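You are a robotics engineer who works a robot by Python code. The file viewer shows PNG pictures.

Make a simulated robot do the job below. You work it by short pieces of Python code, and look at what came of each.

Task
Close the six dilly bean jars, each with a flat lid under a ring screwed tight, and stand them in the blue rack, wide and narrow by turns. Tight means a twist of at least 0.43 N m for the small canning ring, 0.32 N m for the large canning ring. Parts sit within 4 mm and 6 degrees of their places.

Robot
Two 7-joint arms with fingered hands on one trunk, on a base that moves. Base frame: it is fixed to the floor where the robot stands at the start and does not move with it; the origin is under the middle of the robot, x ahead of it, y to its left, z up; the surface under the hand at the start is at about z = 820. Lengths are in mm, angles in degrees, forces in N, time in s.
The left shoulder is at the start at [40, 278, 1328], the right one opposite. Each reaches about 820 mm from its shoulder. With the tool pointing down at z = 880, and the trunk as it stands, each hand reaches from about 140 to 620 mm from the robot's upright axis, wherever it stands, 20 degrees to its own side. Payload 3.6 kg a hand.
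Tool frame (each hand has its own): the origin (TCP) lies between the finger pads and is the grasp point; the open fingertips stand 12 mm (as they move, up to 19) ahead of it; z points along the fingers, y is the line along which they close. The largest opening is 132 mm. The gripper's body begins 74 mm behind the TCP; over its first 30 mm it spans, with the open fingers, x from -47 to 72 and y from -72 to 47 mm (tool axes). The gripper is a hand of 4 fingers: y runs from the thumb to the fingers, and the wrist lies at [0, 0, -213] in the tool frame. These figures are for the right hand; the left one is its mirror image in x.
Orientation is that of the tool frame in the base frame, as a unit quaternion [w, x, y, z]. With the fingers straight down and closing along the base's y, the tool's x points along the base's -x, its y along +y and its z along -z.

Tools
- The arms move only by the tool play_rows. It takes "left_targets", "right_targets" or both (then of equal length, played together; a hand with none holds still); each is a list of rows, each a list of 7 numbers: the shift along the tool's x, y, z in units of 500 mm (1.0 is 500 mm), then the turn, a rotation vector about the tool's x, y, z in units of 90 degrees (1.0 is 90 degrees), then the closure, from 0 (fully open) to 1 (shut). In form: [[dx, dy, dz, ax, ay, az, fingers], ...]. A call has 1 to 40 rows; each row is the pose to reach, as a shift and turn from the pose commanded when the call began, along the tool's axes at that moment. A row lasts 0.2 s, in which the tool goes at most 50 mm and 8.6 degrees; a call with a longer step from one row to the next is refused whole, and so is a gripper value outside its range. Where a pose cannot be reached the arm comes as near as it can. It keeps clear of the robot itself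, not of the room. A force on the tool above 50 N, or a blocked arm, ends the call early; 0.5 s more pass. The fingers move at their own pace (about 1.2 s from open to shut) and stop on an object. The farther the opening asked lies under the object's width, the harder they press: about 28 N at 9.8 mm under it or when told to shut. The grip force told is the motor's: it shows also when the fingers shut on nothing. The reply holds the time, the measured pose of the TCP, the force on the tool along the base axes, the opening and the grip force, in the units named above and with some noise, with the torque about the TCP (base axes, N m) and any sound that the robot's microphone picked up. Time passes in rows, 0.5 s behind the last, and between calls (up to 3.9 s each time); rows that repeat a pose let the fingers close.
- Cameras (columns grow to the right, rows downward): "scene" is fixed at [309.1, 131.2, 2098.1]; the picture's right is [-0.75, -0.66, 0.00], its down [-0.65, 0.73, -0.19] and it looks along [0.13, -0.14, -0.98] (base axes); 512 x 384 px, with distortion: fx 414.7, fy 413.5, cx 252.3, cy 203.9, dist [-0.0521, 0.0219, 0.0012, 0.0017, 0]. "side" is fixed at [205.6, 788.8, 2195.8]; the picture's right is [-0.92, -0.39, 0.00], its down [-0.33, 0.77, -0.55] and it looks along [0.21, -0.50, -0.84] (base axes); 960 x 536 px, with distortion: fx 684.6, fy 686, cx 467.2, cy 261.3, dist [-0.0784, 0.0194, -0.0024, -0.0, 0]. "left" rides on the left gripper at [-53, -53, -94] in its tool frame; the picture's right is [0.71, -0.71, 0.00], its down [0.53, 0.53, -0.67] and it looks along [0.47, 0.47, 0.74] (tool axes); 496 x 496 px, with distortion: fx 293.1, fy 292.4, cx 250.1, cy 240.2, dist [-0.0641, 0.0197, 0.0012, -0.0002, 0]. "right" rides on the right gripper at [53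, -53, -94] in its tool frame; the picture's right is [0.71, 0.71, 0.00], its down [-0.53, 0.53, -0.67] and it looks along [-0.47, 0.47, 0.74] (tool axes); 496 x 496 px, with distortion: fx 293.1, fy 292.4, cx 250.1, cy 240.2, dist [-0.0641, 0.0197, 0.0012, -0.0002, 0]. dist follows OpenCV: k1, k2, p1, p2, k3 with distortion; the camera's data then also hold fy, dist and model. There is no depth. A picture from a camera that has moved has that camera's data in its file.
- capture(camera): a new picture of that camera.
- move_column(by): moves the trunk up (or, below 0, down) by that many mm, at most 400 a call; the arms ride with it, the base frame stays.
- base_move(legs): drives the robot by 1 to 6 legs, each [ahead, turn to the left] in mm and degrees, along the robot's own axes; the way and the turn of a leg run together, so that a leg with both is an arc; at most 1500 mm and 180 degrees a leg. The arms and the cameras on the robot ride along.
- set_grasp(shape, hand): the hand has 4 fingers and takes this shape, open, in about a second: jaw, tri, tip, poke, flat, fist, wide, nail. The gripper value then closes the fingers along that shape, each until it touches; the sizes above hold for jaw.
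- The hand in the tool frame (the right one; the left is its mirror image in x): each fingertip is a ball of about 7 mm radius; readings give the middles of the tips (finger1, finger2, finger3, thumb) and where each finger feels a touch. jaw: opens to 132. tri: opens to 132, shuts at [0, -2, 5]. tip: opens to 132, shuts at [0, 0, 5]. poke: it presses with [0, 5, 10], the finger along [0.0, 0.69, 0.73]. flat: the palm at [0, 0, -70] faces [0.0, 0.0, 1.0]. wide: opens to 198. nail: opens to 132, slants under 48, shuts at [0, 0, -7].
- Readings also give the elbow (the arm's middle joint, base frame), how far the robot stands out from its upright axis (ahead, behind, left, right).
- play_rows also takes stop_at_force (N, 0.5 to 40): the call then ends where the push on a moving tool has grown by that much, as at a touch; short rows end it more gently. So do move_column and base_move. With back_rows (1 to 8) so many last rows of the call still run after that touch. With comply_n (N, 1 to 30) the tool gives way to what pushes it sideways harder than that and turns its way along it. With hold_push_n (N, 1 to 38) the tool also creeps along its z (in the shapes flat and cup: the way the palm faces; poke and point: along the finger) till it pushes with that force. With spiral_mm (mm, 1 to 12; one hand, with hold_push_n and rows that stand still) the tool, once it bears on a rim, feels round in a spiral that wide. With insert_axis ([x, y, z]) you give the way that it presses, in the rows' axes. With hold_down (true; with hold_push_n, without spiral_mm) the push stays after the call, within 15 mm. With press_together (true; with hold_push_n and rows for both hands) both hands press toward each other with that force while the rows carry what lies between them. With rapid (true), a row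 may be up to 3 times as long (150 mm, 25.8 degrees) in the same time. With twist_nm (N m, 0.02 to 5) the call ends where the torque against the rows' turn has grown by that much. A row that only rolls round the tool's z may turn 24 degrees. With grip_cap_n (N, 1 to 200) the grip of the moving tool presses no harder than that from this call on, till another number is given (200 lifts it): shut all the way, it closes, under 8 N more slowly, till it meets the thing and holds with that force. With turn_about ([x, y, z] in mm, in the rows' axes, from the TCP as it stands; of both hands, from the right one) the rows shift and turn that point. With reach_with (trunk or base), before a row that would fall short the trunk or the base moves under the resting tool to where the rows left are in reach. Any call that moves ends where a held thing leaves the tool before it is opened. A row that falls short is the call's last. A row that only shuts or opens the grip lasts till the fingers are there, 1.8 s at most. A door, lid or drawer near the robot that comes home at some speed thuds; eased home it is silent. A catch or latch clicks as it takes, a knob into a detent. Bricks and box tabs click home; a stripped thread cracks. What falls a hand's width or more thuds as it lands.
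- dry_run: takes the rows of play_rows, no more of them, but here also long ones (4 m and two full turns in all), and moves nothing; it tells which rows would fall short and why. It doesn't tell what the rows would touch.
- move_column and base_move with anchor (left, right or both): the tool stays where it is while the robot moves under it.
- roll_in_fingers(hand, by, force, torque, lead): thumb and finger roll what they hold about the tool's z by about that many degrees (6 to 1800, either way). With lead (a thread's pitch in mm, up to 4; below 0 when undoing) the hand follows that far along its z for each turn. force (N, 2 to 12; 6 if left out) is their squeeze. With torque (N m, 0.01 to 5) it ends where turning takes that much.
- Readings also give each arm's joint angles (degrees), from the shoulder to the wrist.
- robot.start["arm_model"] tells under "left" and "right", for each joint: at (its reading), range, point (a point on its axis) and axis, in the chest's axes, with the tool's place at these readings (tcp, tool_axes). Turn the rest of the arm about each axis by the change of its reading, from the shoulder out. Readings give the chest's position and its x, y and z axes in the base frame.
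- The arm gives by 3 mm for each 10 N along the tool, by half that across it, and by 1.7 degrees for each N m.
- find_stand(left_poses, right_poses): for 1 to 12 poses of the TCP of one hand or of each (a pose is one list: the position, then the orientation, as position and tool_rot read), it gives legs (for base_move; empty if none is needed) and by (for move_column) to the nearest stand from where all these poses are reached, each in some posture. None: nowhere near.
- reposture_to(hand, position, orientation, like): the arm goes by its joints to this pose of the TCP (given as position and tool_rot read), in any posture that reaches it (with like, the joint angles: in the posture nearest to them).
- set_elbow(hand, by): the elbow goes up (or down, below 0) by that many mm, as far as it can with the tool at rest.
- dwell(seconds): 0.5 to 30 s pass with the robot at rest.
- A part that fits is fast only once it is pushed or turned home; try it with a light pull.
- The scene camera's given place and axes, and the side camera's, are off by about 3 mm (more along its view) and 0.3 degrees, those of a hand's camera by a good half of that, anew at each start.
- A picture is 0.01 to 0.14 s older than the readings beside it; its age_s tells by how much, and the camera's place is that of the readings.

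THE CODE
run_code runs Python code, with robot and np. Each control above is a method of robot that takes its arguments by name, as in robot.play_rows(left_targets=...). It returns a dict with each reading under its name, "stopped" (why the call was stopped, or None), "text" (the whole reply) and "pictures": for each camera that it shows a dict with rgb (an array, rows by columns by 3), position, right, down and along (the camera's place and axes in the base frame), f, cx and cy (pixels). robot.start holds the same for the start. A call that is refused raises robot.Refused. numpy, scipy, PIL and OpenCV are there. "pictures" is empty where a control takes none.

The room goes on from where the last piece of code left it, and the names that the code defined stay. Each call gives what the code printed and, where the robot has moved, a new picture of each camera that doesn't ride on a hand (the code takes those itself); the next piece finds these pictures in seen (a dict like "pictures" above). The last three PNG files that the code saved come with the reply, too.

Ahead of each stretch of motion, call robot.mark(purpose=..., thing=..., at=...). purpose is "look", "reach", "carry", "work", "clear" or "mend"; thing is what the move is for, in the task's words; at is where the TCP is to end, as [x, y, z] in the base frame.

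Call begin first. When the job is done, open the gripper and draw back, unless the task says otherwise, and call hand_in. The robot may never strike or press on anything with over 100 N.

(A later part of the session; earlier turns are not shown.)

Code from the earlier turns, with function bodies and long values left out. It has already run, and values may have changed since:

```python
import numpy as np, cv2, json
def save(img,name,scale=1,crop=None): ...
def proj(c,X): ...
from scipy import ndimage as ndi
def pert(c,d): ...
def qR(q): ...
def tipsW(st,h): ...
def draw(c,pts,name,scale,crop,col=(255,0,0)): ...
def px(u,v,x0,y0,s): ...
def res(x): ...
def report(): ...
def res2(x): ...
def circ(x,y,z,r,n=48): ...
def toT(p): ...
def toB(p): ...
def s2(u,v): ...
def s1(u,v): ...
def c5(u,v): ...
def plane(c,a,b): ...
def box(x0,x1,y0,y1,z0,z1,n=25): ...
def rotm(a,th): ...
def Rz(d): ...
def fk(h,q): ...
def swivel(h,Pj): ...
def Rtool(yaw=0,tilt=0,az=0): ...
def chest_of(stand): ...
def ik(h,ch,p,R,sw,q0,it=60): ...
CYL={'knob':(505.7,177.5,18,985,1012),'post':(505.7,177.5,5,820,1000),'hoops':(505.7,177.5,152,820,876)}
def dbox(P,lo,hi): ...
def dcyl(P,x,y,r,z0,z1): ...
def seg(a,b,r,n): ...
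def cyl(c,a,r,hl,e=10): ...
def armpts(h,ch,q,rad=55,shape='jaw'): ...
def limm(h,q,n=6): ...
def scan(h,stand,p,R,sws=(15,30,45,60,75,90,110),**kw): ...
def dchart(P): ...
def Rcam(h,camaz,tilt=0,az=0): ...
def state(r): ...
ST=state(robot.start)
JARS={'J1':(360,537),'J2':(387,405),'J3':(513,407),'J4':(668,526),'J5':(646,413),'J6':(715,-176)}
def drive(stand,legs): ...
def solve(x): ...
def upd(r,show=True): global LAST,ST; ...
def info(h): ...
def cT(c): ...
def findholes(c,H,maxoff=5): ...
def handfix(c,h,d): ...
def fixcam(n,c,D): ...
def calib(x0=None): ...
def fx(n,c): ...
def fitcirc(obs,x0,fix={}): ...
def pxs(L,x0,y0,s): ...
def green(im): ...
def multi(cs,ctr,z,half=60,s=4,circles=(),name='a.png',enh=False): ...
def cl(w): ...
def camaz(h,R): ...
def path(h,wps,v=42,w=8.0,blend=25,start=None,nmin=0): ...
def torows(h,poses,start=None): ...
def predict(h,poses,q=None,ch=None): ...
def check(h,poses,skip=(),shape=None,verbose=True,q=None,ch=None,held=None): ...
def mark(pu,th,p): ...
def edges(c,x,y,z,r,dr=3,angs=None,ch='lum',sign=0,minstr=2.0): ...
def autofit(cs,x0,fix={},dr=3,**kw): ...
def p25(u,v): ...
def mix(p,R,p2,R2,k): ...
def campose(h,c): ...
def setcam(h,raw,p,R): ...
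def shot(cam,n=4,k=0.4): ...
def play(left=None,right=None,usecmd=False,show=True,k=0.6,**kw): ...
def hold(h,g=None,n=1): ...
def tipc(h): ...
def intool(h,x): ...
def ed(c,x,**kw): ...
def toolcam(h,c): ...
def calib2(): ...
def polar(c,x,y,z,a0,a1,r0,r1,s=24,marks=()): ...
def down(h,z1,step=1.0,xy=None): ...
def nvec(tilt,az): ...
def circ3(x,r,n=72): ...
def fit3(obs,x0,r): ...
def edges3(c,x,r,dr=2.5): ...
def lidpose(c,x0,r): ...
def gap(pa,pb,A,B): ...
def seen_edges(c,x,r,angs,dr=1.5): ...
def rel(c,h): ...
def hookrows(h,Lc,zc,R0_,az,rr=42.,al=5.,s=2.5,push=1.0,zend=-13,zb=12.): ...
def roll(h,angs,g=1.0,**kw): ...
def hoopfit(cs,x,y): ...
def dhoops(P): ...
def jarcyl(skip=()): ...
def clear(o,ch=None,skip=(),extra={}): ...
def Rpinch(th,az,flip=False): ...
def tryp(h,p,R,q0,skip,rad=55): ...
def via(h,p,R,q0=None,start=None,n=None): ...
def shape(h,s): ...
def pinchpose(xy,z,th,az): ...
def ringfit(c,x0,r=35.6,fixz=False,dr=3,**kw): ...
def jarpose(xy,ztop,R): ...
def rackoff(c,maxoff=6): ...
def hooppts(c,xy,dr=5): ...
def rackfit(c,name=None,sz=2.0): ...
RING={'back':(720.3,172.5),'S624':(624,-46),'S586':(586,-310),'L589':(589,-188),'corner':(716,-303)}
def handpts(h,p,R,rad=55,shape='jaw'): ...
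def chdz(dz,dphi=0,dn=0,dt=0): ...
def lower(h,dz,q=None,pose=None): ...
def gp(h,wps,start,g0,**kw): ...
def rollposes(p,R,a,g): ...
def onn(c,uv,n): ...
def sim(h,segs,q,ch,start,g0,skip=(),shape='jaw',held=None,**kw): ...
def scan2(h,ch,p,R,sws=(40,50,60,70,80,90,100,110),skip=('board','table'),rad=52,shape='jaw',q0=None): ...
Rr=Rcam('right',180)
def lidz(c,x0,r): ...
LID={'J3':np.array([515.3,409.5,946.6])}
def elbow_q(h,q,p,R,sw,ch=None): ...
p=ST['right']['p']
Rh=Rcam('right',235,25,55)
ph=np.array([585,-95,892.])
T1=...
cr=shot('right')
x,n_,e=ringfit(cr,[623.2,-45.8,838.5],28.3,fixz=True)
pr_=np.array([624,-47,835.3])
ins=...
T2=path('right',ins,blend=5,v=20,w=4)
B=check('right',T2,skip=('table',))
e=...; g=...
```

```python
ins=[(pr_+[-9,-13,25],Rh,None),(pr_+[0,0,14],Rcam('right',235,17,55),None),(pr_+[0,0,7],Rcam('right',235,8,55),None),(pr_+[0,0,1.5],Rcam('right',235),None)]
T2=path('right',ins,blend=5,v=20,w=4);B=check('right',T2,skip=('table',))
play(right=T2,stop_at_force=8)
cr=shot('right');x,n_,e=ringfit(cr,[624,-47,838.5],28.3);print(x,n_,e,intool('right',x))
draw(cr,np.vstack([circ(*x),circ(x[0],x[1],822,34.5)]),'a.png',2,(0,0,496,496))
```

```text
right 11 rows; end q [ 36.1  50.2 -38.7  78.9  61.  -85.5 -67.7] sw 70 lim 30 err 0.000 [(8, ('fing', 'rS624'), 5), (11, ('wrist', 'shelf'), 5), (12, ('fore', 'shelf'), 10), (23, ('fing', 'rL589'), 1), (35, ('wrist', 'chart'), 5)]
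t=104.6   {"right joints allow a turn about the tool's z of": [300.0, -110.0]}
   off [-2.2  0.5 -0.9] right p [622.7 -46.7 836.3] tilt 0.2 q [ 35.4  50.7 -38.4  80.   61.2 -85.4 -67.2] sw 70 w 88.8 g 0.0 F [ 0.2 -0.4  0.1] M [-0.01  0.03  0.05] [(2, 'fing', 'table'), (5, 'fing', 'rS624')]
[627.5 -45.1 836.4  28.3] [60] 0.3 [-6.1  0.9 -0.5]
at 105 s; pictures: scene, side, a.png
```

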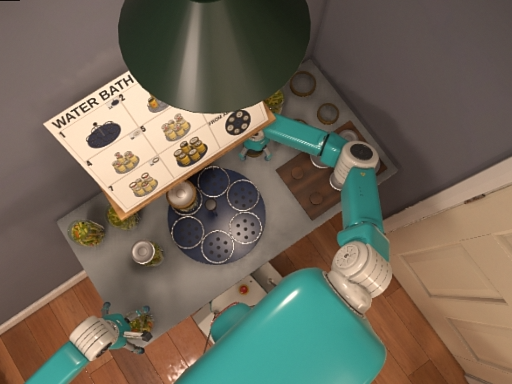

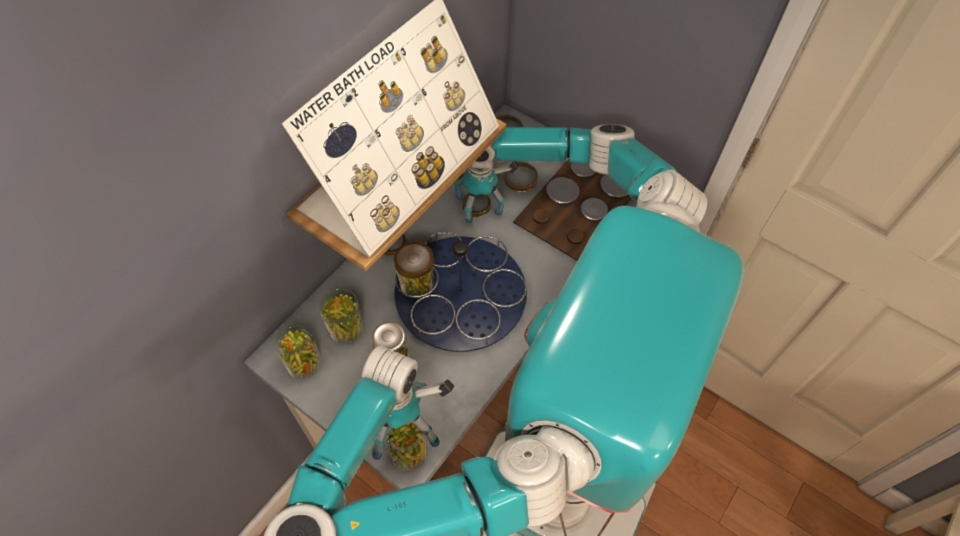

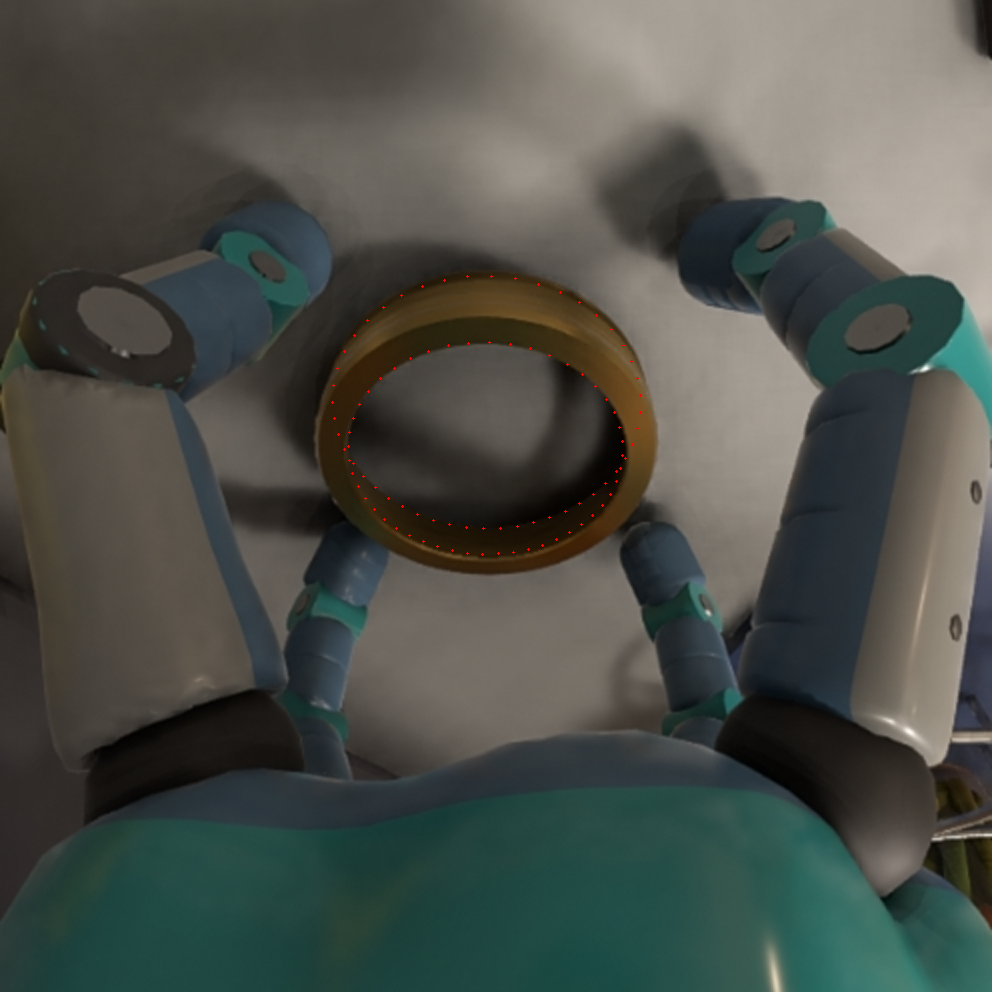

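```python
x,n_,e=autofit([cr],[627,-46,838.5,27.8],{2:838.5},ch='rb',sign=1);print(x,e)
Rg=Rcam('right',235);pg=np.array([626.5,-46.2,835.2])
play(right=[(pg,Rg,cl(80)),(pg,Rg,1.),(pg,Rg,1.)],grip_cap_n=200)
print(ST['right']['tips'],tipc('right'))
cr=shot('right',8);x,n_,e=autofit([cr],[627,-46,838.5,27.8],{2:838.5},ch='rb',sign=1);print(x,n_,e,intool('right',x))
draw(cr,np.vstack([circ(*x),circ(x[0],x[1],822,34.5),circ(x[0],x[1],838.5,34.5)]),'a.png',4,(130,90,380,310))
```

```text
[627.4 -45.6 838.5  28.5] 0.9
t=105.9   {'left_mean force': [0.26, -0.14, -0.07], 'right_mean force': [-0.14, -0.11, -0.2], 'right_touch': [[35.3, 0.7, 5.0], [-0.3, 34.4, 5.3], [-35.1, 0.4, 5.2], [0.1, -36.8, 5.1]], "right joints allow a turn about the tool's z of": [300.0, -110.0]}
   off [-1.9  0.1 -0.5] right p [625.3 -46.1 834.9] tilt 0.2 q [ 36.   50.1 -38.6  78.7  61.1 -85.2 -67.7] sw 70 w 64.8 g 28.3 F [-0.4  0.8 -0.2] M [-0.01  0.02  0.01] [(-3, 'fing', 'rS624'), (1, 'fing', 'table')]
[[ 38.9  -0.5   4.7]
 [  0.4  38.    5.5]
 [-39.    0.4   4.9]
 [  0.  -39.5   4.7]] [-0.1 -0.7 38.9  5. ]
[625.  -46.8 838.5  28.6] [60] 0.8 [-0.1 -0.7 -3.7]
at 106 s; pictures: scene, side, a.png
```

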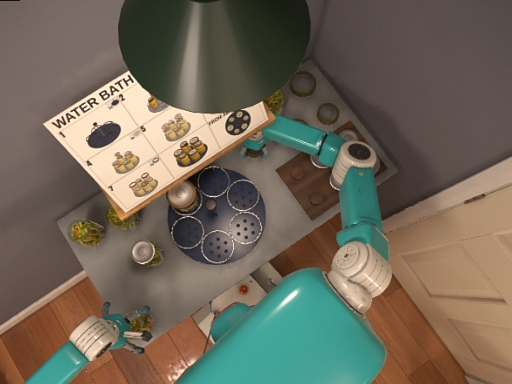

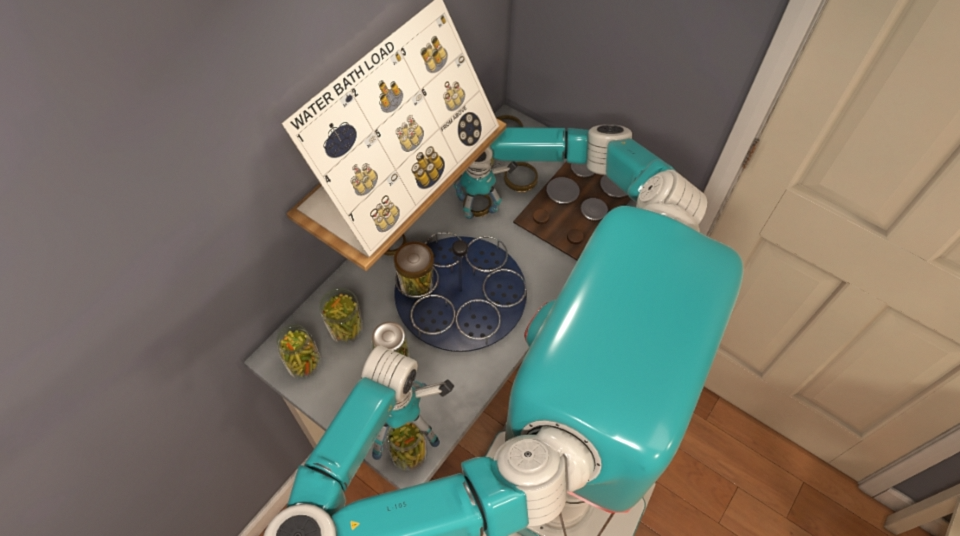

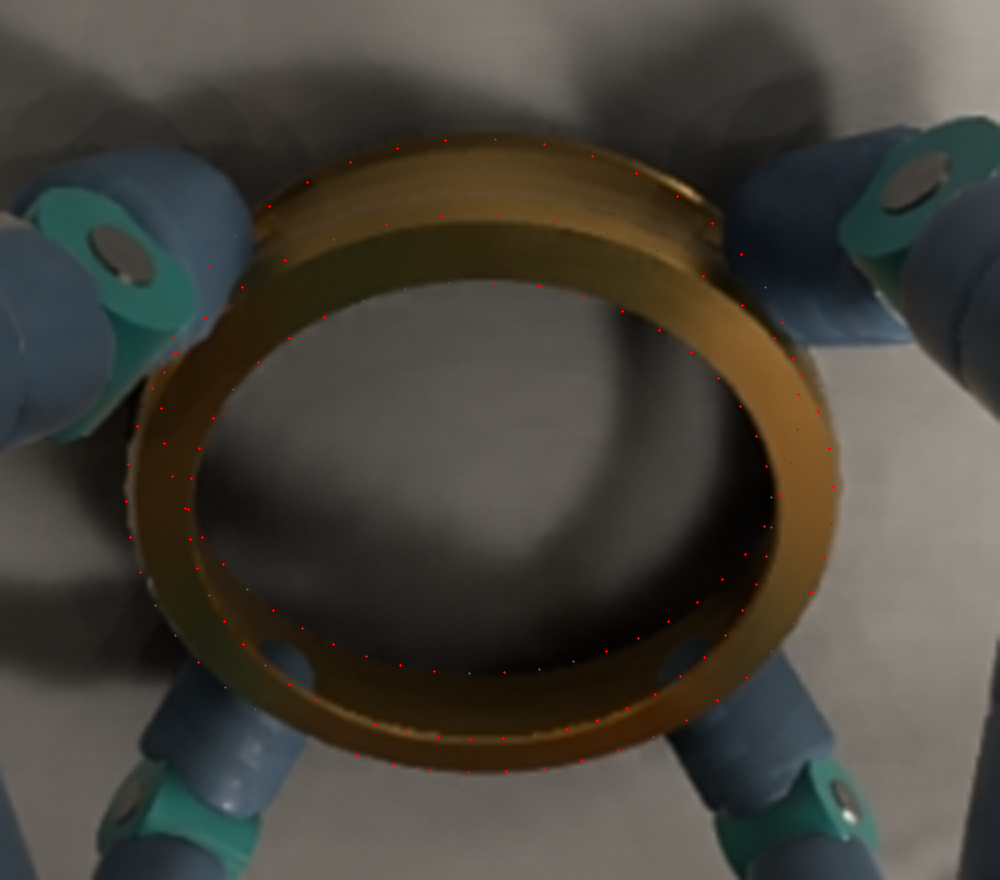

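```python
del CYL['rS624'];RING.pop('S624')
p=ST['right']['p'];cz=375
out=[(p+[0,0,3],Rg,None),(p+[0,0,7.5],Rcam('right',235,8,55),None),(p+[-2,-2,14.5],Rcam('right',235,17,55),None),(p+[-12,-14,27],Rh,None),(np.array([575,-85,895.]),Rh,None)]
T3=path('right',out,blend=5,v=22,w=5);B3=check('right',T3,skip=('table',))
on=[([500,-50,930],Rcam('right',255,12,55),None),([438,30,960],Rcam('right',280),None),([405,180,980],Rcam('right',320),None),([425,340,985],Rcam('right',355),None),([470,405,985],Rcam('right',cz),None),([515.3,409.5,980],Rcam('right',cz),None)]
T4,B4=sim('right',on,B3[-1][0],ST['ch'],T3[-1][:2],1.,skip=('table',),blend=18)
print(np.array([np.r_[x,swivel('right',fk('right',x)[2])] for x,_ in B4]).round())
q=elbow_q('right',B3[-1][0],*T3[-1][:2],100)
T4,B4=sim('right',on,q,ST['ch'],T3[-1][:2],1.,skip=('table',),blend=18)
print(np.array([np.r_[x,swivel('right',fk('right',x)[2])] for x,_ in B4]).round()[::3])
```

```text
right 9 rows; end q [  9.7  66.7 -16.8 100.9  78.6 -65.7 -75.2] sw 77 lim 31 err 0.000 [(11, ('wrist', 'shelf'), 3), (12, ('fore', 'shelf'), 0), (35, ('wrist', 'chart'), 3), (36, ('fore', 'chart'), 0), (48, ('body', 'shelf'), 2)]
right 21 rows; end q [  78.8    4.1  -63.3   67.2   71.6  -95.  -157.4] sw 72 lim 5 err 0.000 [(18, ('fing', 'J3'), 20), (26, ('body', 'shelf'), 20), (27, ('cam', 'shelf'), 17), (36, ('fing', 'knob'), 11), (41, ('wrist', 'shelf'), 20)]
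[[  10.   68.  -17.  104.   78.  -67.  -75.   78.]
 [  10.   71.  -19.  110.   76.  -70.  -74.   80.]
 [  11.   73.  -20.  117.   74.  -75.  -73.   81.]
 [  14.   74.  -23.  123.   73.  -80.  -72.   82.]
 [  19.   72.  -27.  127.   72.  -86.  -72.   80.]
 [  24.   69.  -31.  131.   72.  -92.  -72.   78.]
 [  30.   65.  -36.  134.   72.  -99.  -71.   75.]
 [  35.   60.  -40.  136.   72. -103.  -72.   72.]
 [  39.   55.  -43.  136.   72. -105.  -75.   69.]
 [  44.   50.  -47.  135.   71. -107.  -77.   67.]
 [  47.   45.  -50.  134.   71. -109.  -80.   66.]
 [  51.   39.  -53.  132.   71. -110.  -83.   65.]
 [  55.   34.  -55.  128.   71. -110.  -89.   65.]
 [  59.   28.  -58.  122.   71. -109.  -95.   65.]
 [  63.   23.  -60.  115.   70. -107. -103.   66.]
 [  66.   18.  -61.  108.   70. -106. -111.   67.]
 [  70.   14.  -62.  100.   71. -103. -121.   68.]
 [  73.   10.  -63.   91.   71. -101. -133.   69.]
 [  76.    7.  -64.   81.   71.  -98. -146.   71.]
 [  78.    5.  -63.   72.   72.  -96. -154.   72.]
 [  79.    4.  -63.   67.   72.  -95. -157.   72.]]
elbow by 81 True [ 24.4  81.8 -45.  101.8  91.1 -47.1 -73.1]
right 21 rows; end q [  82.6    5.8  -69.3   67.3   78.1  -90.5 -156.2] sw 80 lim 8 err 0.000 [(18, ('fing', 'J3'), 20), (26, ('body', 'shelf'), 20), (27, ('cam', 'shelf'), 17), (36, ('fing', 'knob'), 11), (41, ('wrist', 'shelf'), 20)]
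[[  25.   83.  -46.  105.   89.  -49.  -72.  101.]
 [  31.   86.  -48.  124.   79.  -64.  -68.   99.]
 [  43.   75.  -53.  135.   76.  -86.  -68.   89.]
 [  54.   57.  -59.  136.   75.  -96.  -73.   80.]
 [  64.   39.  -65.  128.   76.  -99.  -85.   76.]
 [  73.   21.  -68.  108.   76.  -97. -109.   77.]
 [  81.    9.  -69.   81.   78.  -93. -144.   79.]]
at 106 s; pictures: none, as the robot has not moved
```

```python
T5=T3[:-2]+gp('right',[(T3[-1][0],Rh,None)]+on,T3[-3][:2],1.,blend=18)[1:]
st=np.array([np.linalg.norm(b[0]-a[0]) for a,b in zip(T5,T5[1:])]);print(st.round())
B=check('right',T5,skip=('table',));print(gap(None,None,[(ST['left']['q'],0)],B))
mark('carry','small canning ring',[515.3,409.5,950])
play(right=T5)
cr=shot('right',8)
xr,n_,e=autofit([cr],[*(ST['right']['p']+[0,0,3.7]),28.5],{3:28.5},ch='rb',sign=1);print(xr,n_,e,intool('right',xr))
draw(cr,np.vstack([circ(*xr),circ(*LID['J3'],33.6),circ(*LID['J3'],11.1)]),'a.png',4,(130,70,380,310))
```

```text
[ 3.  4.  5. 11. 18. 22. 48. 29. 29. 29. 29. 29. 29. 29. 30. 30. 30. 30. 34. 35. 35. 35. 32. 30. 33. 31. 15.]
right 28 rows; end q [  78.8    4.1  -63.3   67.2   71.6  -95.  -157.4] sw 72 lim 5 err 0.000 [(11, ('wrist', 'shelf'), 3), (12, ('fore', 'shelf'), 0), (18, ('fing', 'J3'), 27), (26, ('body', 'shelf'), 27), (26, ('cam', 'shelf'), 24)]
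60
t=112.0   {'right_touch': [[34.8, -0.2, 5.3], [0.1, 34.8, 4.9], [-35.8, 0.7, 5.3], [0.2, -36.4, 5.0]], "right joints allow a turn about the tool's z of": [320.0, -10.0]}
   off [-0.2  0.6 -2.1] right p [515.2 409.9 978.7] tilt 0.2 q [  82.7    5.5  -69.2   67.1   78.1  -90.8 -156.5] sw 80 w 64.9 g 27.7 F [-0.5  0.3 -0.4] M [-0.02  0.   -0.01] [(17, 'fing', 'J3'), (28, 'body', 'shelf')]
[515.5 409.9 981.3  28.5] [55] 0.2 [ 0.1 -0.4 -2.9]
at 112 s; pictures: scene, side, a.png
```

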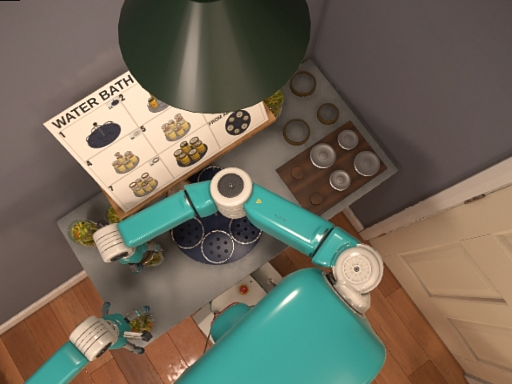

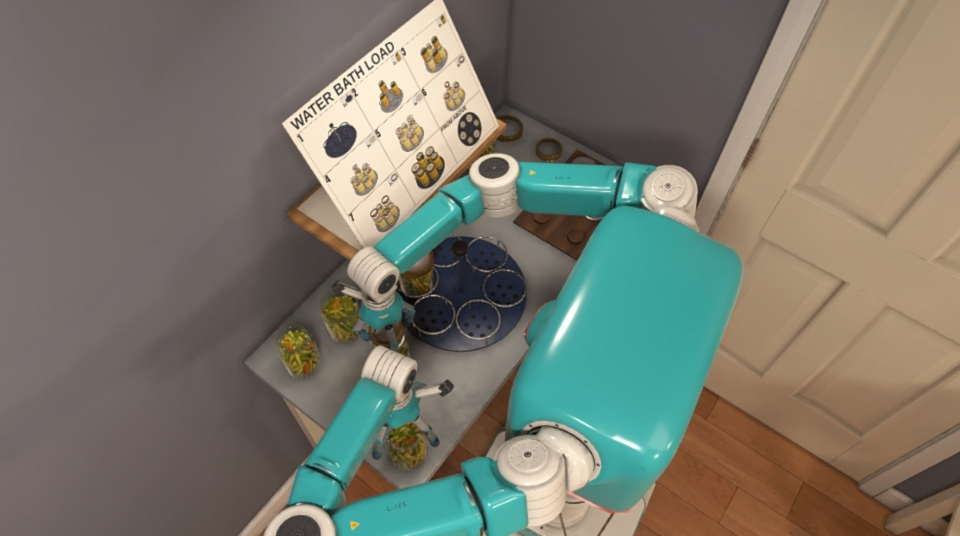

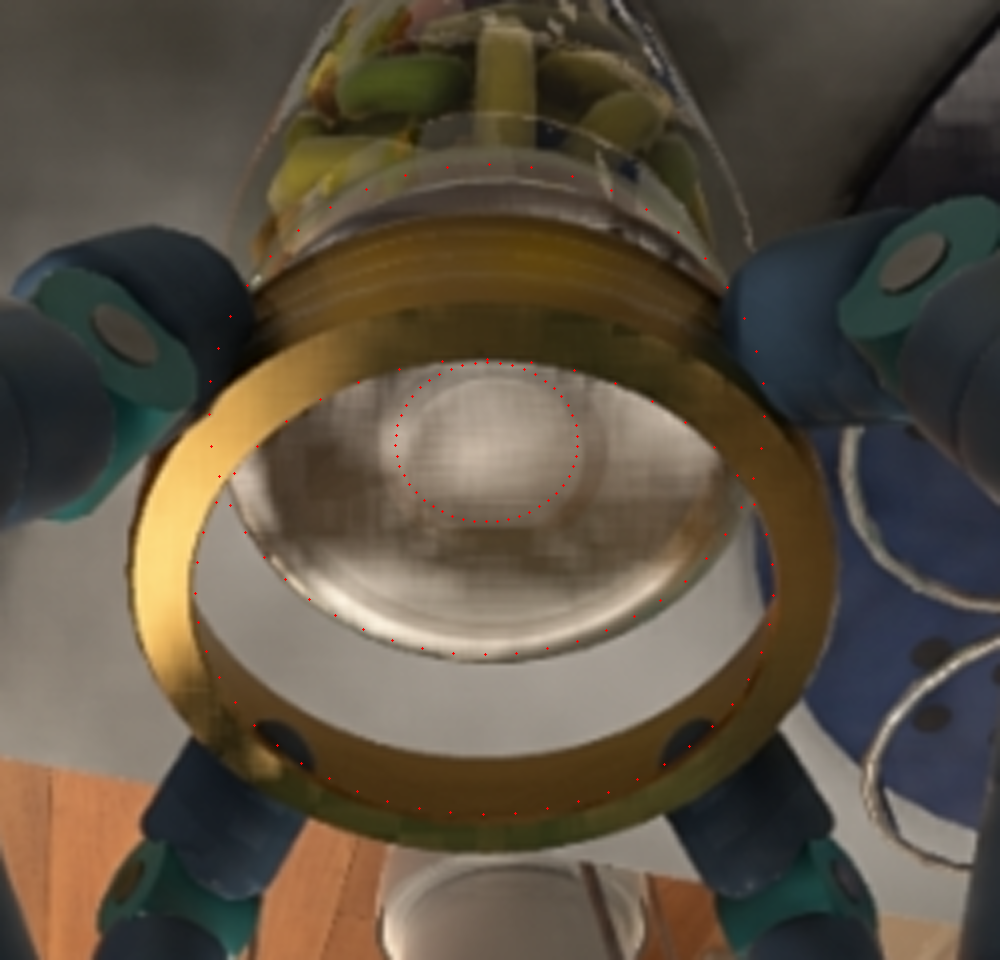

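```python
ca=camaz('right',ST['right']['R']);print(ca)
im=polar(cr,513.5,409,946.6,ca-90,ca+270,26,40,s=30);save(im,'b.png',1.5)
def lidarcs(c,x0,r,ca,near=28,far=55,fixz=True,ds=(2.2,1.0)):
    x=np.array(x0,float);a=np.arange(60)*6;d=np.abs((a-ca+180)%360-180);m=(d<=near)|(d>=180-far)
    for dr in ds:
        img=c['rgb'].astype(float);E=[]
        for an in np.radians(a[m]):
            rr=np.arange(r-dr-1,r+dr+1,.1);uv=proj(c,np.stack([x[0]+rr*np.cos(an),x[1]+rr*np.sin(an),np.full(len(rr),x[2])],1))
            pr=np.stack([ndi.map_coordinates(img[...,k],[uv[:,1],uv[:,0]],order=1,mode='nearest') for k in range(3)],1)
            pr=np.c_[pr/(pr.mean(1,keepdims=True)+10)*200,pr.mean(1)*.3]
            g=np.linalg.norm(ndi.gaussian_filter1d(pr,3,axis=0,order=1),axis=1);i=10+np.argmax(g[10:-10]);E.append(uv[i])
        x,e=fitcirc([(c,np.array(E))],[*x[:3],r],{2:x0[2],3:r} if fixz else {3:r})
    print(x,e);return x
xl=lidarcs(cr,[513.5,409,946.6],33.6,ca);xl_=lidarcs(cr,[513.5,409,946.6],33.6,ca,fixz=False)
draw(cr,np.vstack([circ(*xl)]),'a.png',5,(160,90,340,260))
```

```text
15.305864854596496
[514.1 408.  946.6  33.6] [-0.9 -1.  -0.9 -1.  -0.9  1.   0.1 -0.3  0.1 -0.7 -1.2 -1.3 -1.7 -1.6 -1.5  1.1  0.5  0.4 -0.2 -0.2 -0.1 -0.1 -0.4 -0.4 -0.3 -0.5 -0.8 -0.5  0.   0. ]
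[513.  407.3 944.8  33.6] [-2.2  0.2  0.4  0.4  0.6  0.7 -2.1 -2.1  1.2  0.3 -0.2 -0.3 -0.9 -1.  -1.2  1.5  1.   0.8  0.1  0.1  0.1  0.1 -0.3 -0.1 -0.3 -0.4  0.   0.6  0. ]
at 112 s; pictures: b.png, a.png
```

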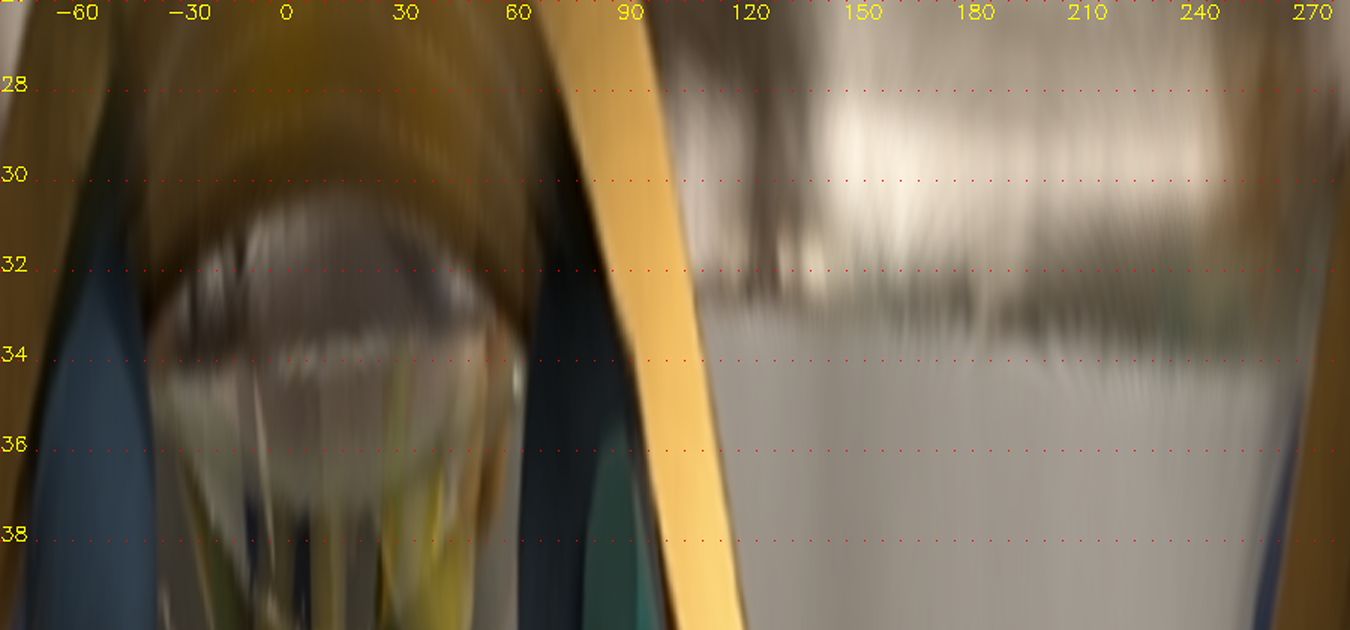

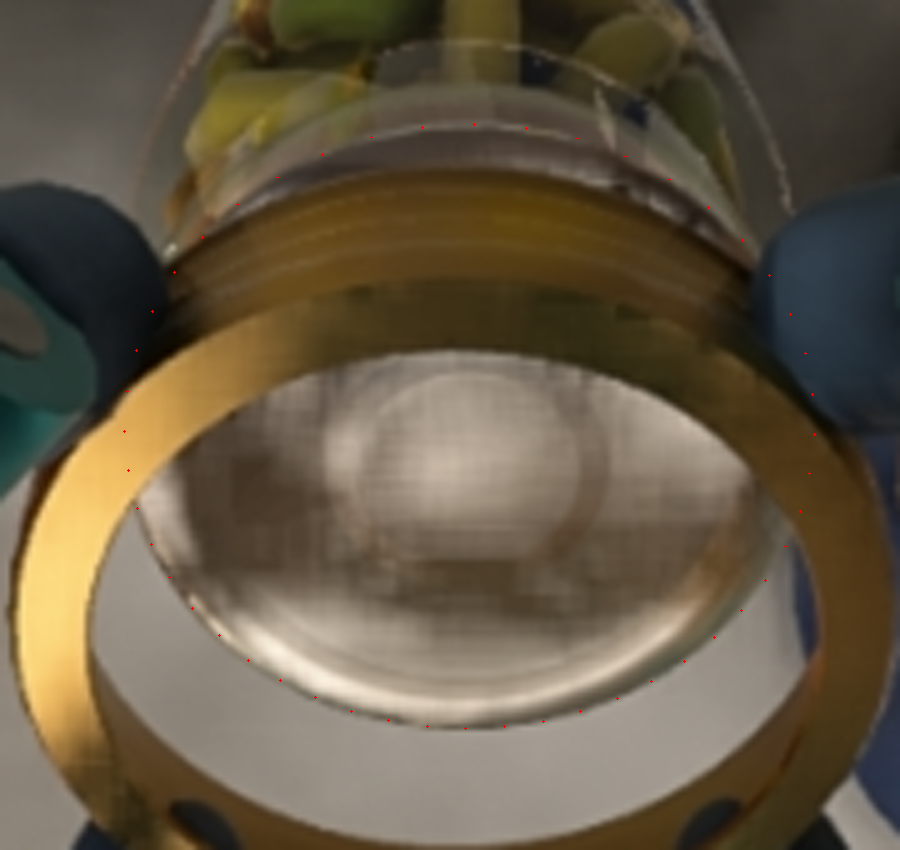

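```python
p=ST['right']['p'];R0_=Rcam('right',ca)
Lc=p[:2]+np.array([513.85,408.25])-xr[:2];print(Lc,p)
H=hookrows('right',Lc,962.9,R0_,ca,rr=34,al=7,zend=-16,zb=12.7)
H=[(np.r_[Lc,974],R0_,1.)]+H
for a,b,g in H: print(a,end=' ')
mark('carry','small canning ring',[*Lc,952])
play(right=H,stop_at_force=5)
cr=shot('right',6);save(cr['rgb'],'a.png',4,(130,70,380,310))
```

```text
[513.5 407.9] [515.1 409.6 978.4]
[513.5 407.9 974. ] [515.7 408.5 968.4] [517.4 409.  967.3] [517.4 409.  965.3] [517.4 409.  963.8] [515.7 408.6 963.8] [514.  408.1 963.8] [513.6 408.  962.6] [513.1 407.8 961.2] [512.6 407.7 959.8] [513.3 407.9 958.6] [513.3 407.9 957.4] [513.3 407.9 956.2] [513.3 407.9 955. ] [513.3 407.9 953.8] [513.3 407.9 952.6] [513.3 407.9 951.4] [513.3 407.9 950.2] [513.3 407.9 949. ] [513.3 407.9 947.8] t=115.4 STOP: stopped in row 14 (right hand): the force on the tool changed by as much as was asked; the commanded pose now lies on the row's line, as far along as the tool got {'right_touch': [[34.8, -1.5, 5.0], [0.1, 35.5, 5.6], [-35.8, -0.3, 5.1], [0.2, -36.4, 5.6]], "right joints allow a turn about the tool's z of": [300.0, -10.0], 'stopped in row 14 (right hand)': "the force on the tool changed by as much as was asked; the commanded pose now lies on the row's line, as far along as the tool got"}
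   off [0.5 0.8 9.4] right p [513.9 408.7 957.2] tilt 0.4 q [  80.4    5.4  -70.5   67.7   76.   -88.9 -156.1] sw 80 w 64.9 g 28.2 F [2.2 1.1 0.3] M [ 0.02 -0.03 -0.01] [(-2, 'fing', 'J3'), (28, 'body', 'shelf')]
at 115 s; pictures: scene, side, a.png
```

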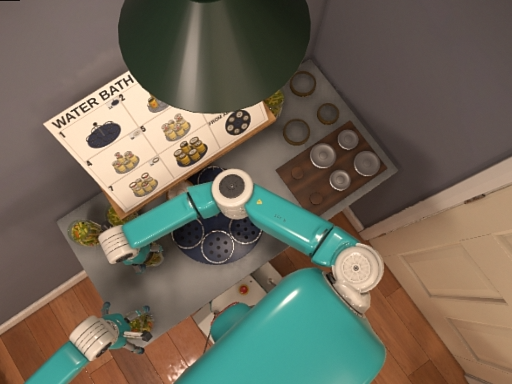

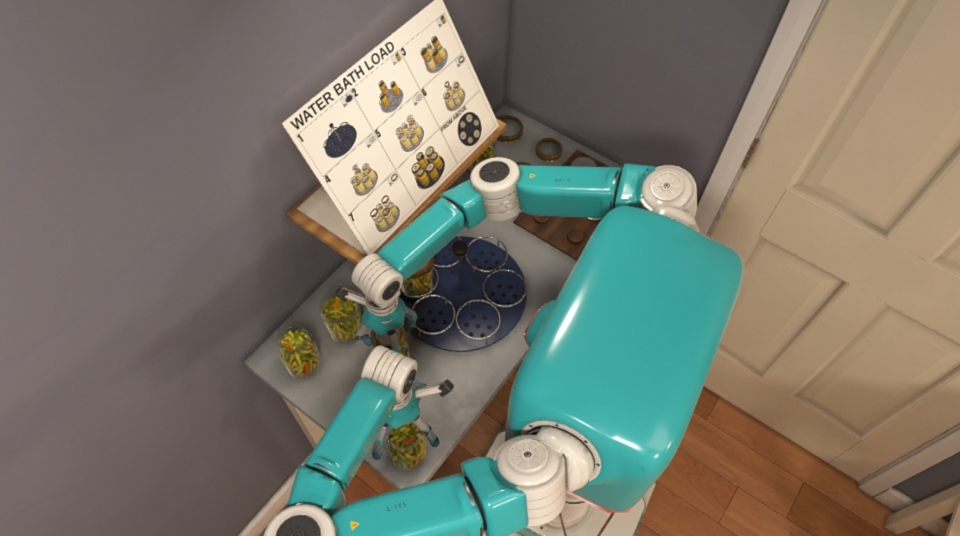

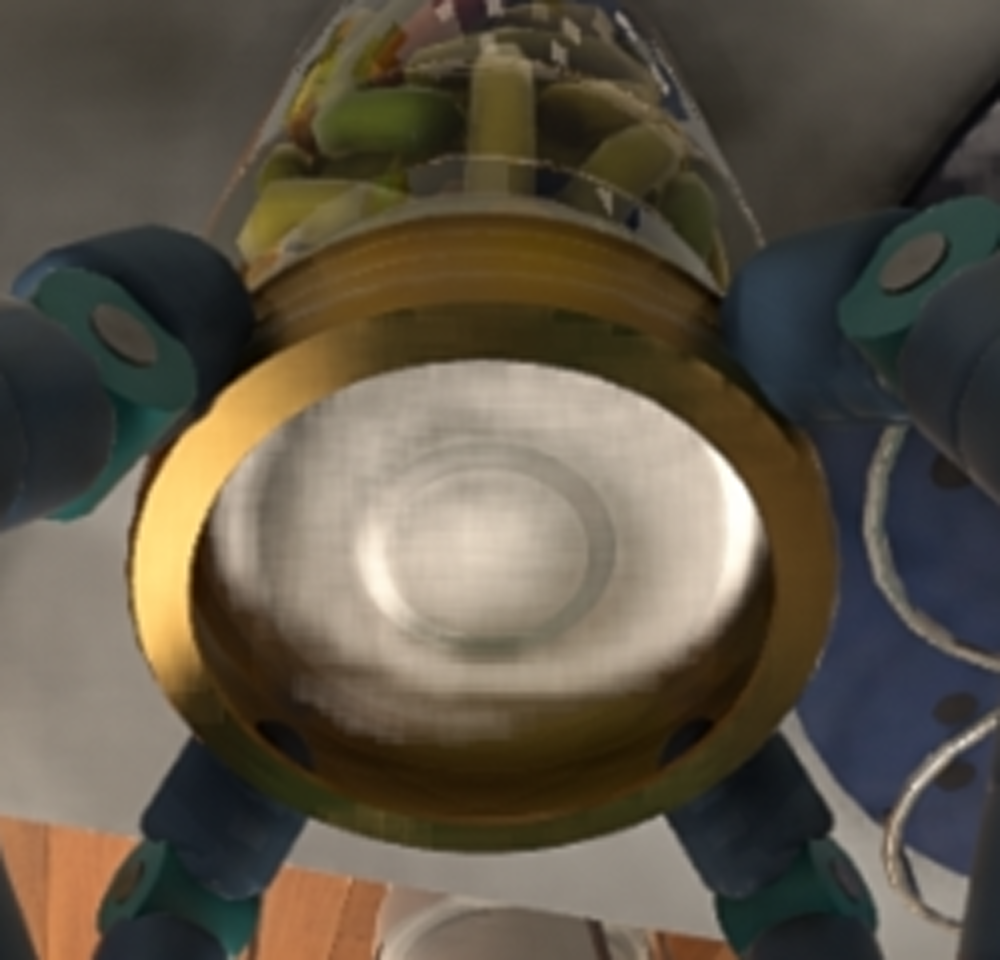

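```python
p=ST['right']['p'].copy();xy=p[:2]+[1.0,.45]
play(right=[(np.r_[xy,p[2]],R0_,1.)]+[(np.r_[xy,z],R0_,1.) for z in np.arange(p[2]-1.2,946,-1.2)],stop_at_force=6)
cr=shot('right',6);save(cr['rgb'],'a.png',4,(130,70,380,310))
```

```text
t=118.2 STOP: stopped in row 10 (right hand): the force on the tool changed by as much as was asked; the commanded pose now lies on the row's line, as far along as the tool got {'right_touch': [[34.9, -0.2, 4.9], [0.4, 34.7, 5.1], [-35.7, -0.1, 4.9], [-0.1, -37.0, 5.7]], "right joints allow a turn about the tool's z of": [300.0, -10.0], 'stopped in row 10 (right hand)': "the force on the tool changed by as much as was asked; the commanded pose now lies on the row's line, as far along as the tool got"}
   off [-0.7  0.1  4.4] right p [514.5 409.3 950.9] tilt 0.1 q [  79.9    4.8  -70.8   66.4   75.8  -88.4 -157. ] sw 80 w 64.9 g 27.9 F [-0.9  2.3  2.4] M [ 0.02 -0.01 -0.03] [(-9, 'fing', 'J3'), (26, 'wrist', 'shelf')]
at 118 s; pictures: scene, side, a.png
```

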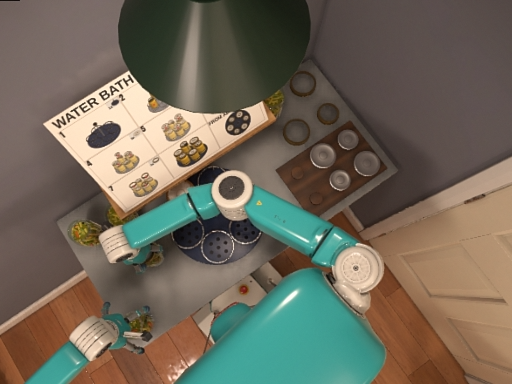

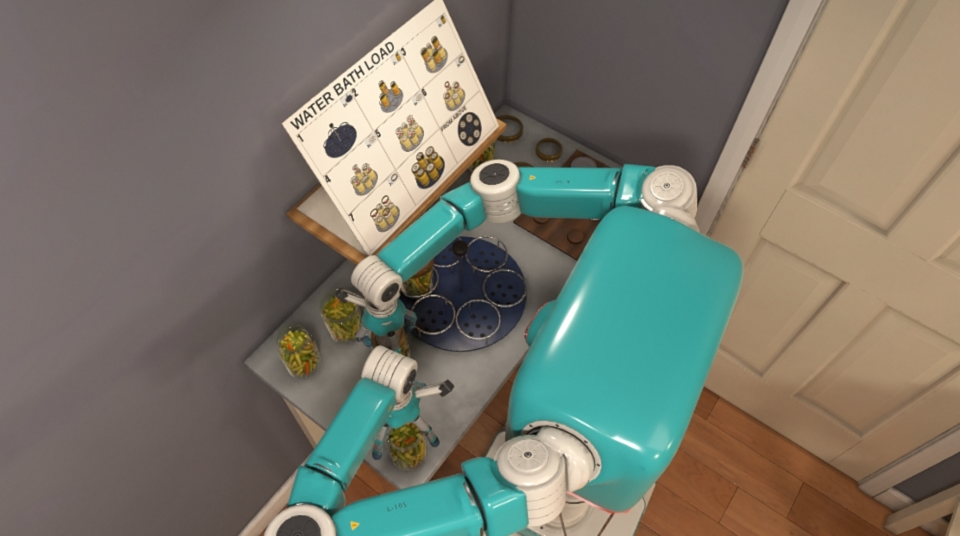

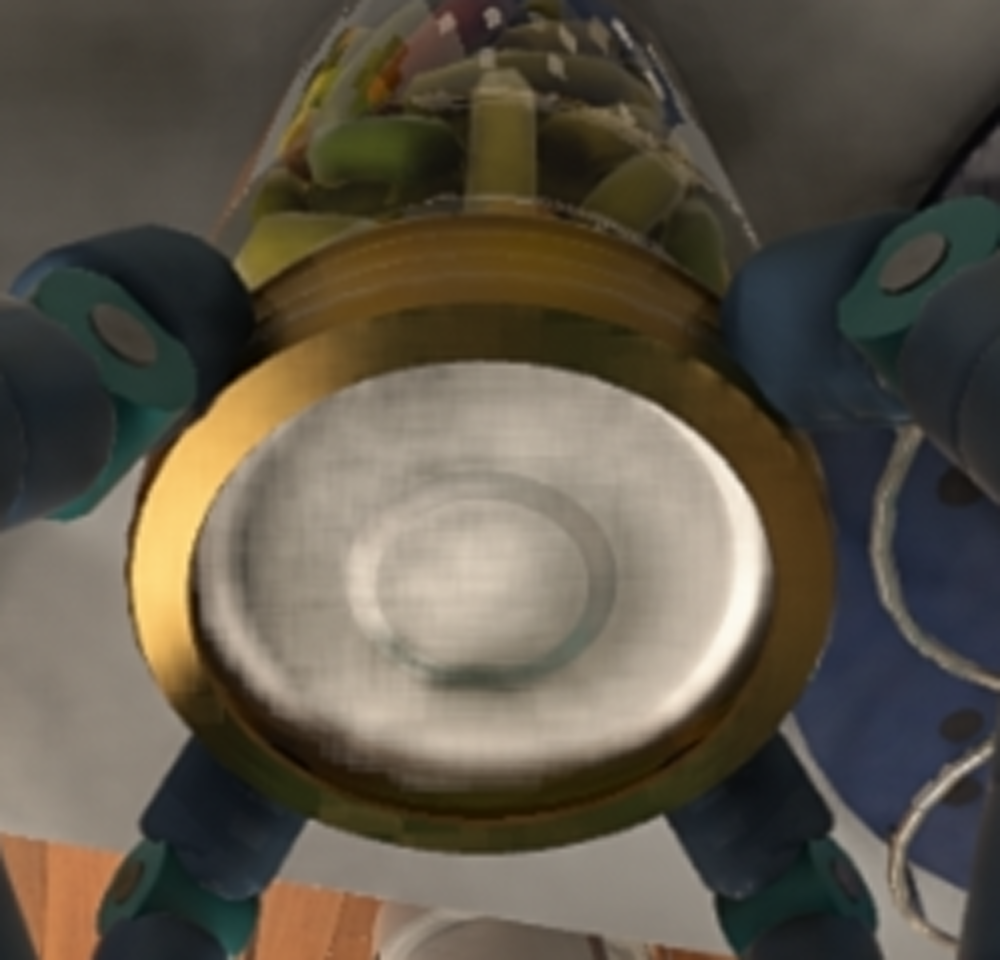

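```python
B=check('right',rollposes(ST['right']['p'],ST['right']['R'],305,cl(65)),skip=('J3',));print(gap(None,None,[(ST['left']['q'],0)],B))
mark('work','small canning ring',ST['right']['p']-[0,0,5])
cS=shot('side',4)
r=roll('right',np.arange(12,301,12),hold_push_n=15,twist_nm=0.2)
cr=shot('right',4);save(cr['rgb'],'a.png',4,(130,70,380,310))
```

```text
right 26 rows; end q [  61.    -8.9  -38.5   65.1   36.7 -108.9  133.8] sw 35 lim 6 err 0.000 [(25, ('wrist', 'shelf'), 0), (26, ('body', 'shelf'), 19), (30, ('cam', 'shelf'), 3), (31, ('fore', 'shelf'), 15), (39, ('wrist', 'chart'), 0)]
59
t=123.8 stopped in row 25 (right hand): the torque grew by the amount asked; the commanded pose is now the measured one | turned 286.5 {}
right p [513.9 408.7 943.6] tilt 0.1 q [  60.8   -8.6  -39.3   65.2   36.9 -108.4  115.6] sw 36 w 65.5 g 28.3 F [ 1.2 -0.6  3.6] M [-0.06  0.   -0.02] [(-11, 'fing', 'J3'), (28, 'wrist', 'shelf')]
at 124 s; pictures: scene, side, a.png
```

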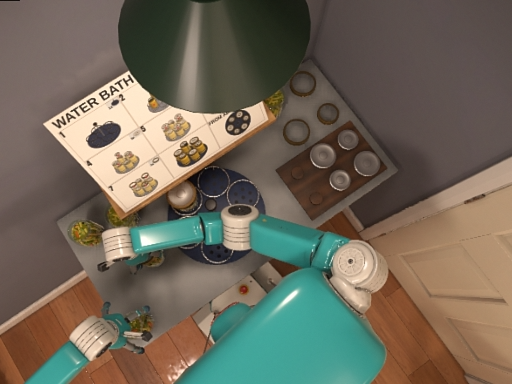

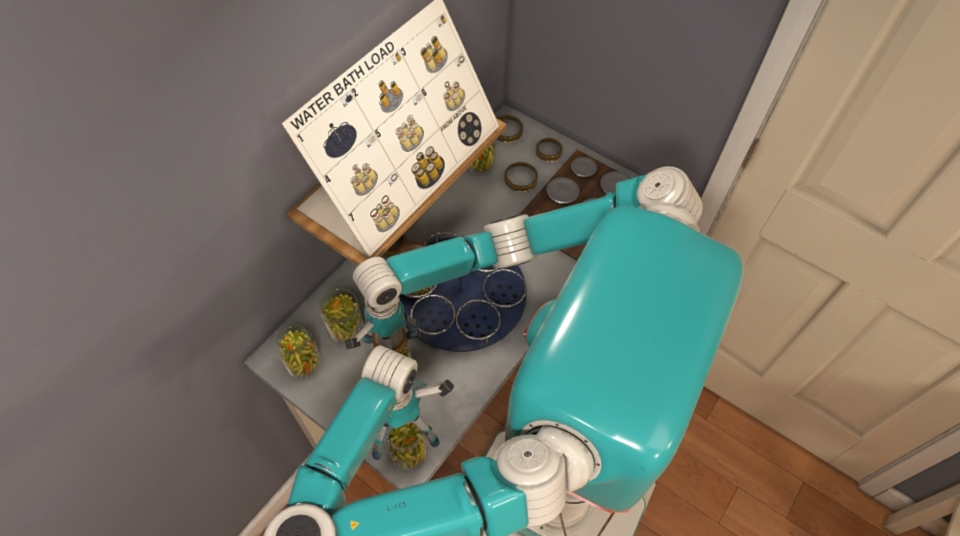

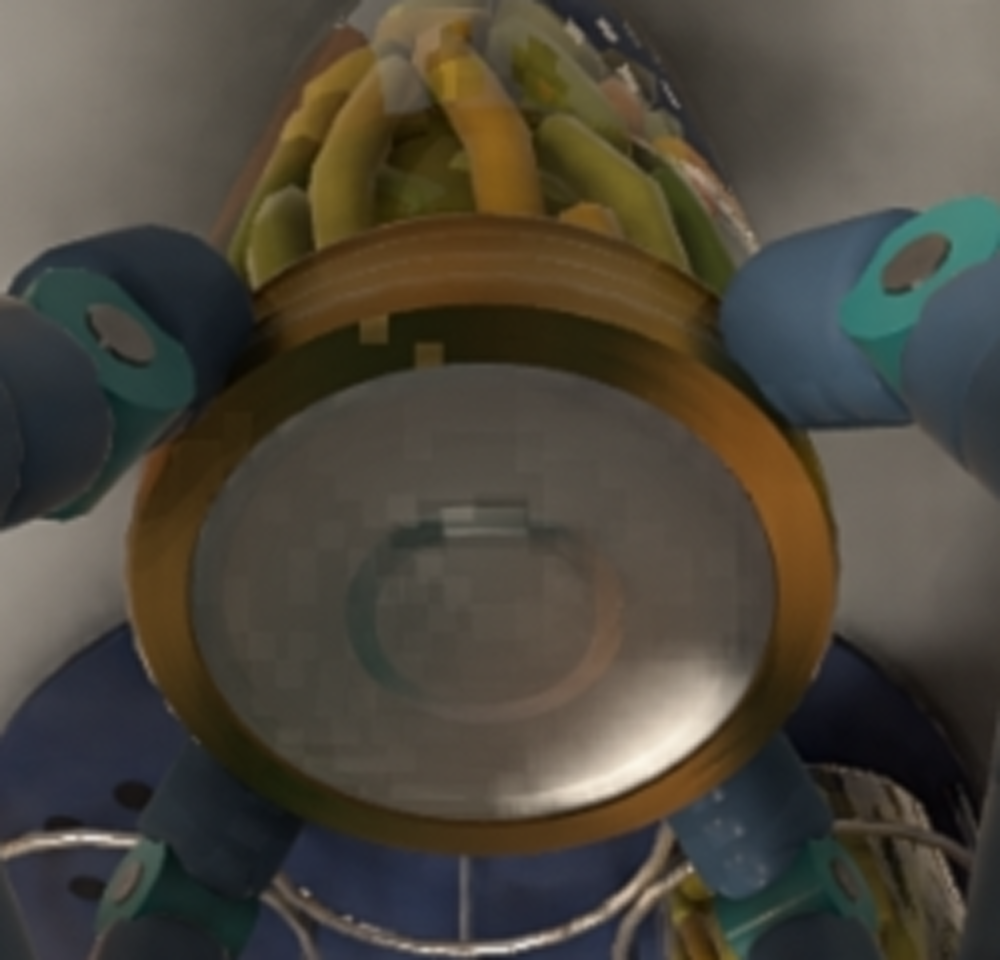

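```python
B=check('right',rollposes(ST['right']['p'],ST['right']['R'],48,cl(65)),skip=('J3',))
c0=cr
r=roll('right',np.r_[0,0,0,np.arange(2,47,2)],hold_push_n=32,twist_nm=0.6)
print(r['text'][:900])
cr=shot('right',4);save(np.hstack([c0['rgb'],cr['rgb']]),'a.png',1.6)
```

```text
right 5 rows; end q [  57.3  -13.6  -31.3   64.2   25.5 -111.2  157.6] sw 25 lim 4 err 0.000 [(27, ('body', 'shelf'), 1), (27, ('wrist', 'shelf'), 4), (32, ('fore', 'shelf'), 0), (40, ('fing', 'J5'), 3), (42, ('wrist', 'chart'), 0)]
t=132.5 None | turned 44.5 {}
right p [513.8 411.9 943.3] tilt 0.5 q [  60.5   -9.3  -38.7   64.5   35.6 -108.   159.5] sw 35 w 65.6 g 28.0 F [-1.2 -1.3 32.6] M [-0.06  0.12  0.56] [(-10, 'fing', 'J3'), (29, 'wrist', 'shelf')]
clock: 132.5
left_position: [484.1, 439.0, 1001.8]
left_tool_rot: [0.0, 0.759, 0.651, 0.003]
left_ft_force: [-0.6, 0.7, 0.9]
left_moment: [0.02, -0.01, 0.0]
left_gripper_width: 132.0
left_grasp_force: 0.1
left_shape: jaw
left_fingertips: [[-73.6, 0.2, 5.6], [0.1, 72.4, 6.2], [72.8, 0.3, 5.0], [-0.5, -72.3, 5.2]]
left_joint angles: [74.1, 67.5, -76.1, 137.4, -95.0, 81.4, -97.5]
left_elbow: [459.9, 724.0, 1263.9]
right_position: [598.4, 274.8, 943.3]
right_tool_rot: [-0.002, 0.992, -0.128, 0.004]
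right_ft_force: [-1.5, -1.0, 32.6]
right_moment: [-0.03, 0.13, 0.56]
right_gripper_width: 65.6
right_grasp_force: 28.0
right_shape: jaw
right_fingertips: [[37.9, -0.4, 3.5], [0.3, 38.2, 4.3], [-39.4, -0.7, 2.9], [0.5, -38.9, 3.9]]
right_touch: [[35.2, -0.5, 4.3], [-0.3, 34.2, 3.9], [-36.1, 0.1, 3.3], [0.2, -35.3, 4.1]]
right_joint angles: [60.5, -9.3, -38.7, 64.5, 35.6, -108.0, 159.5]
right_elbow:
at 133 s; pictures: scene, side, a.png
```

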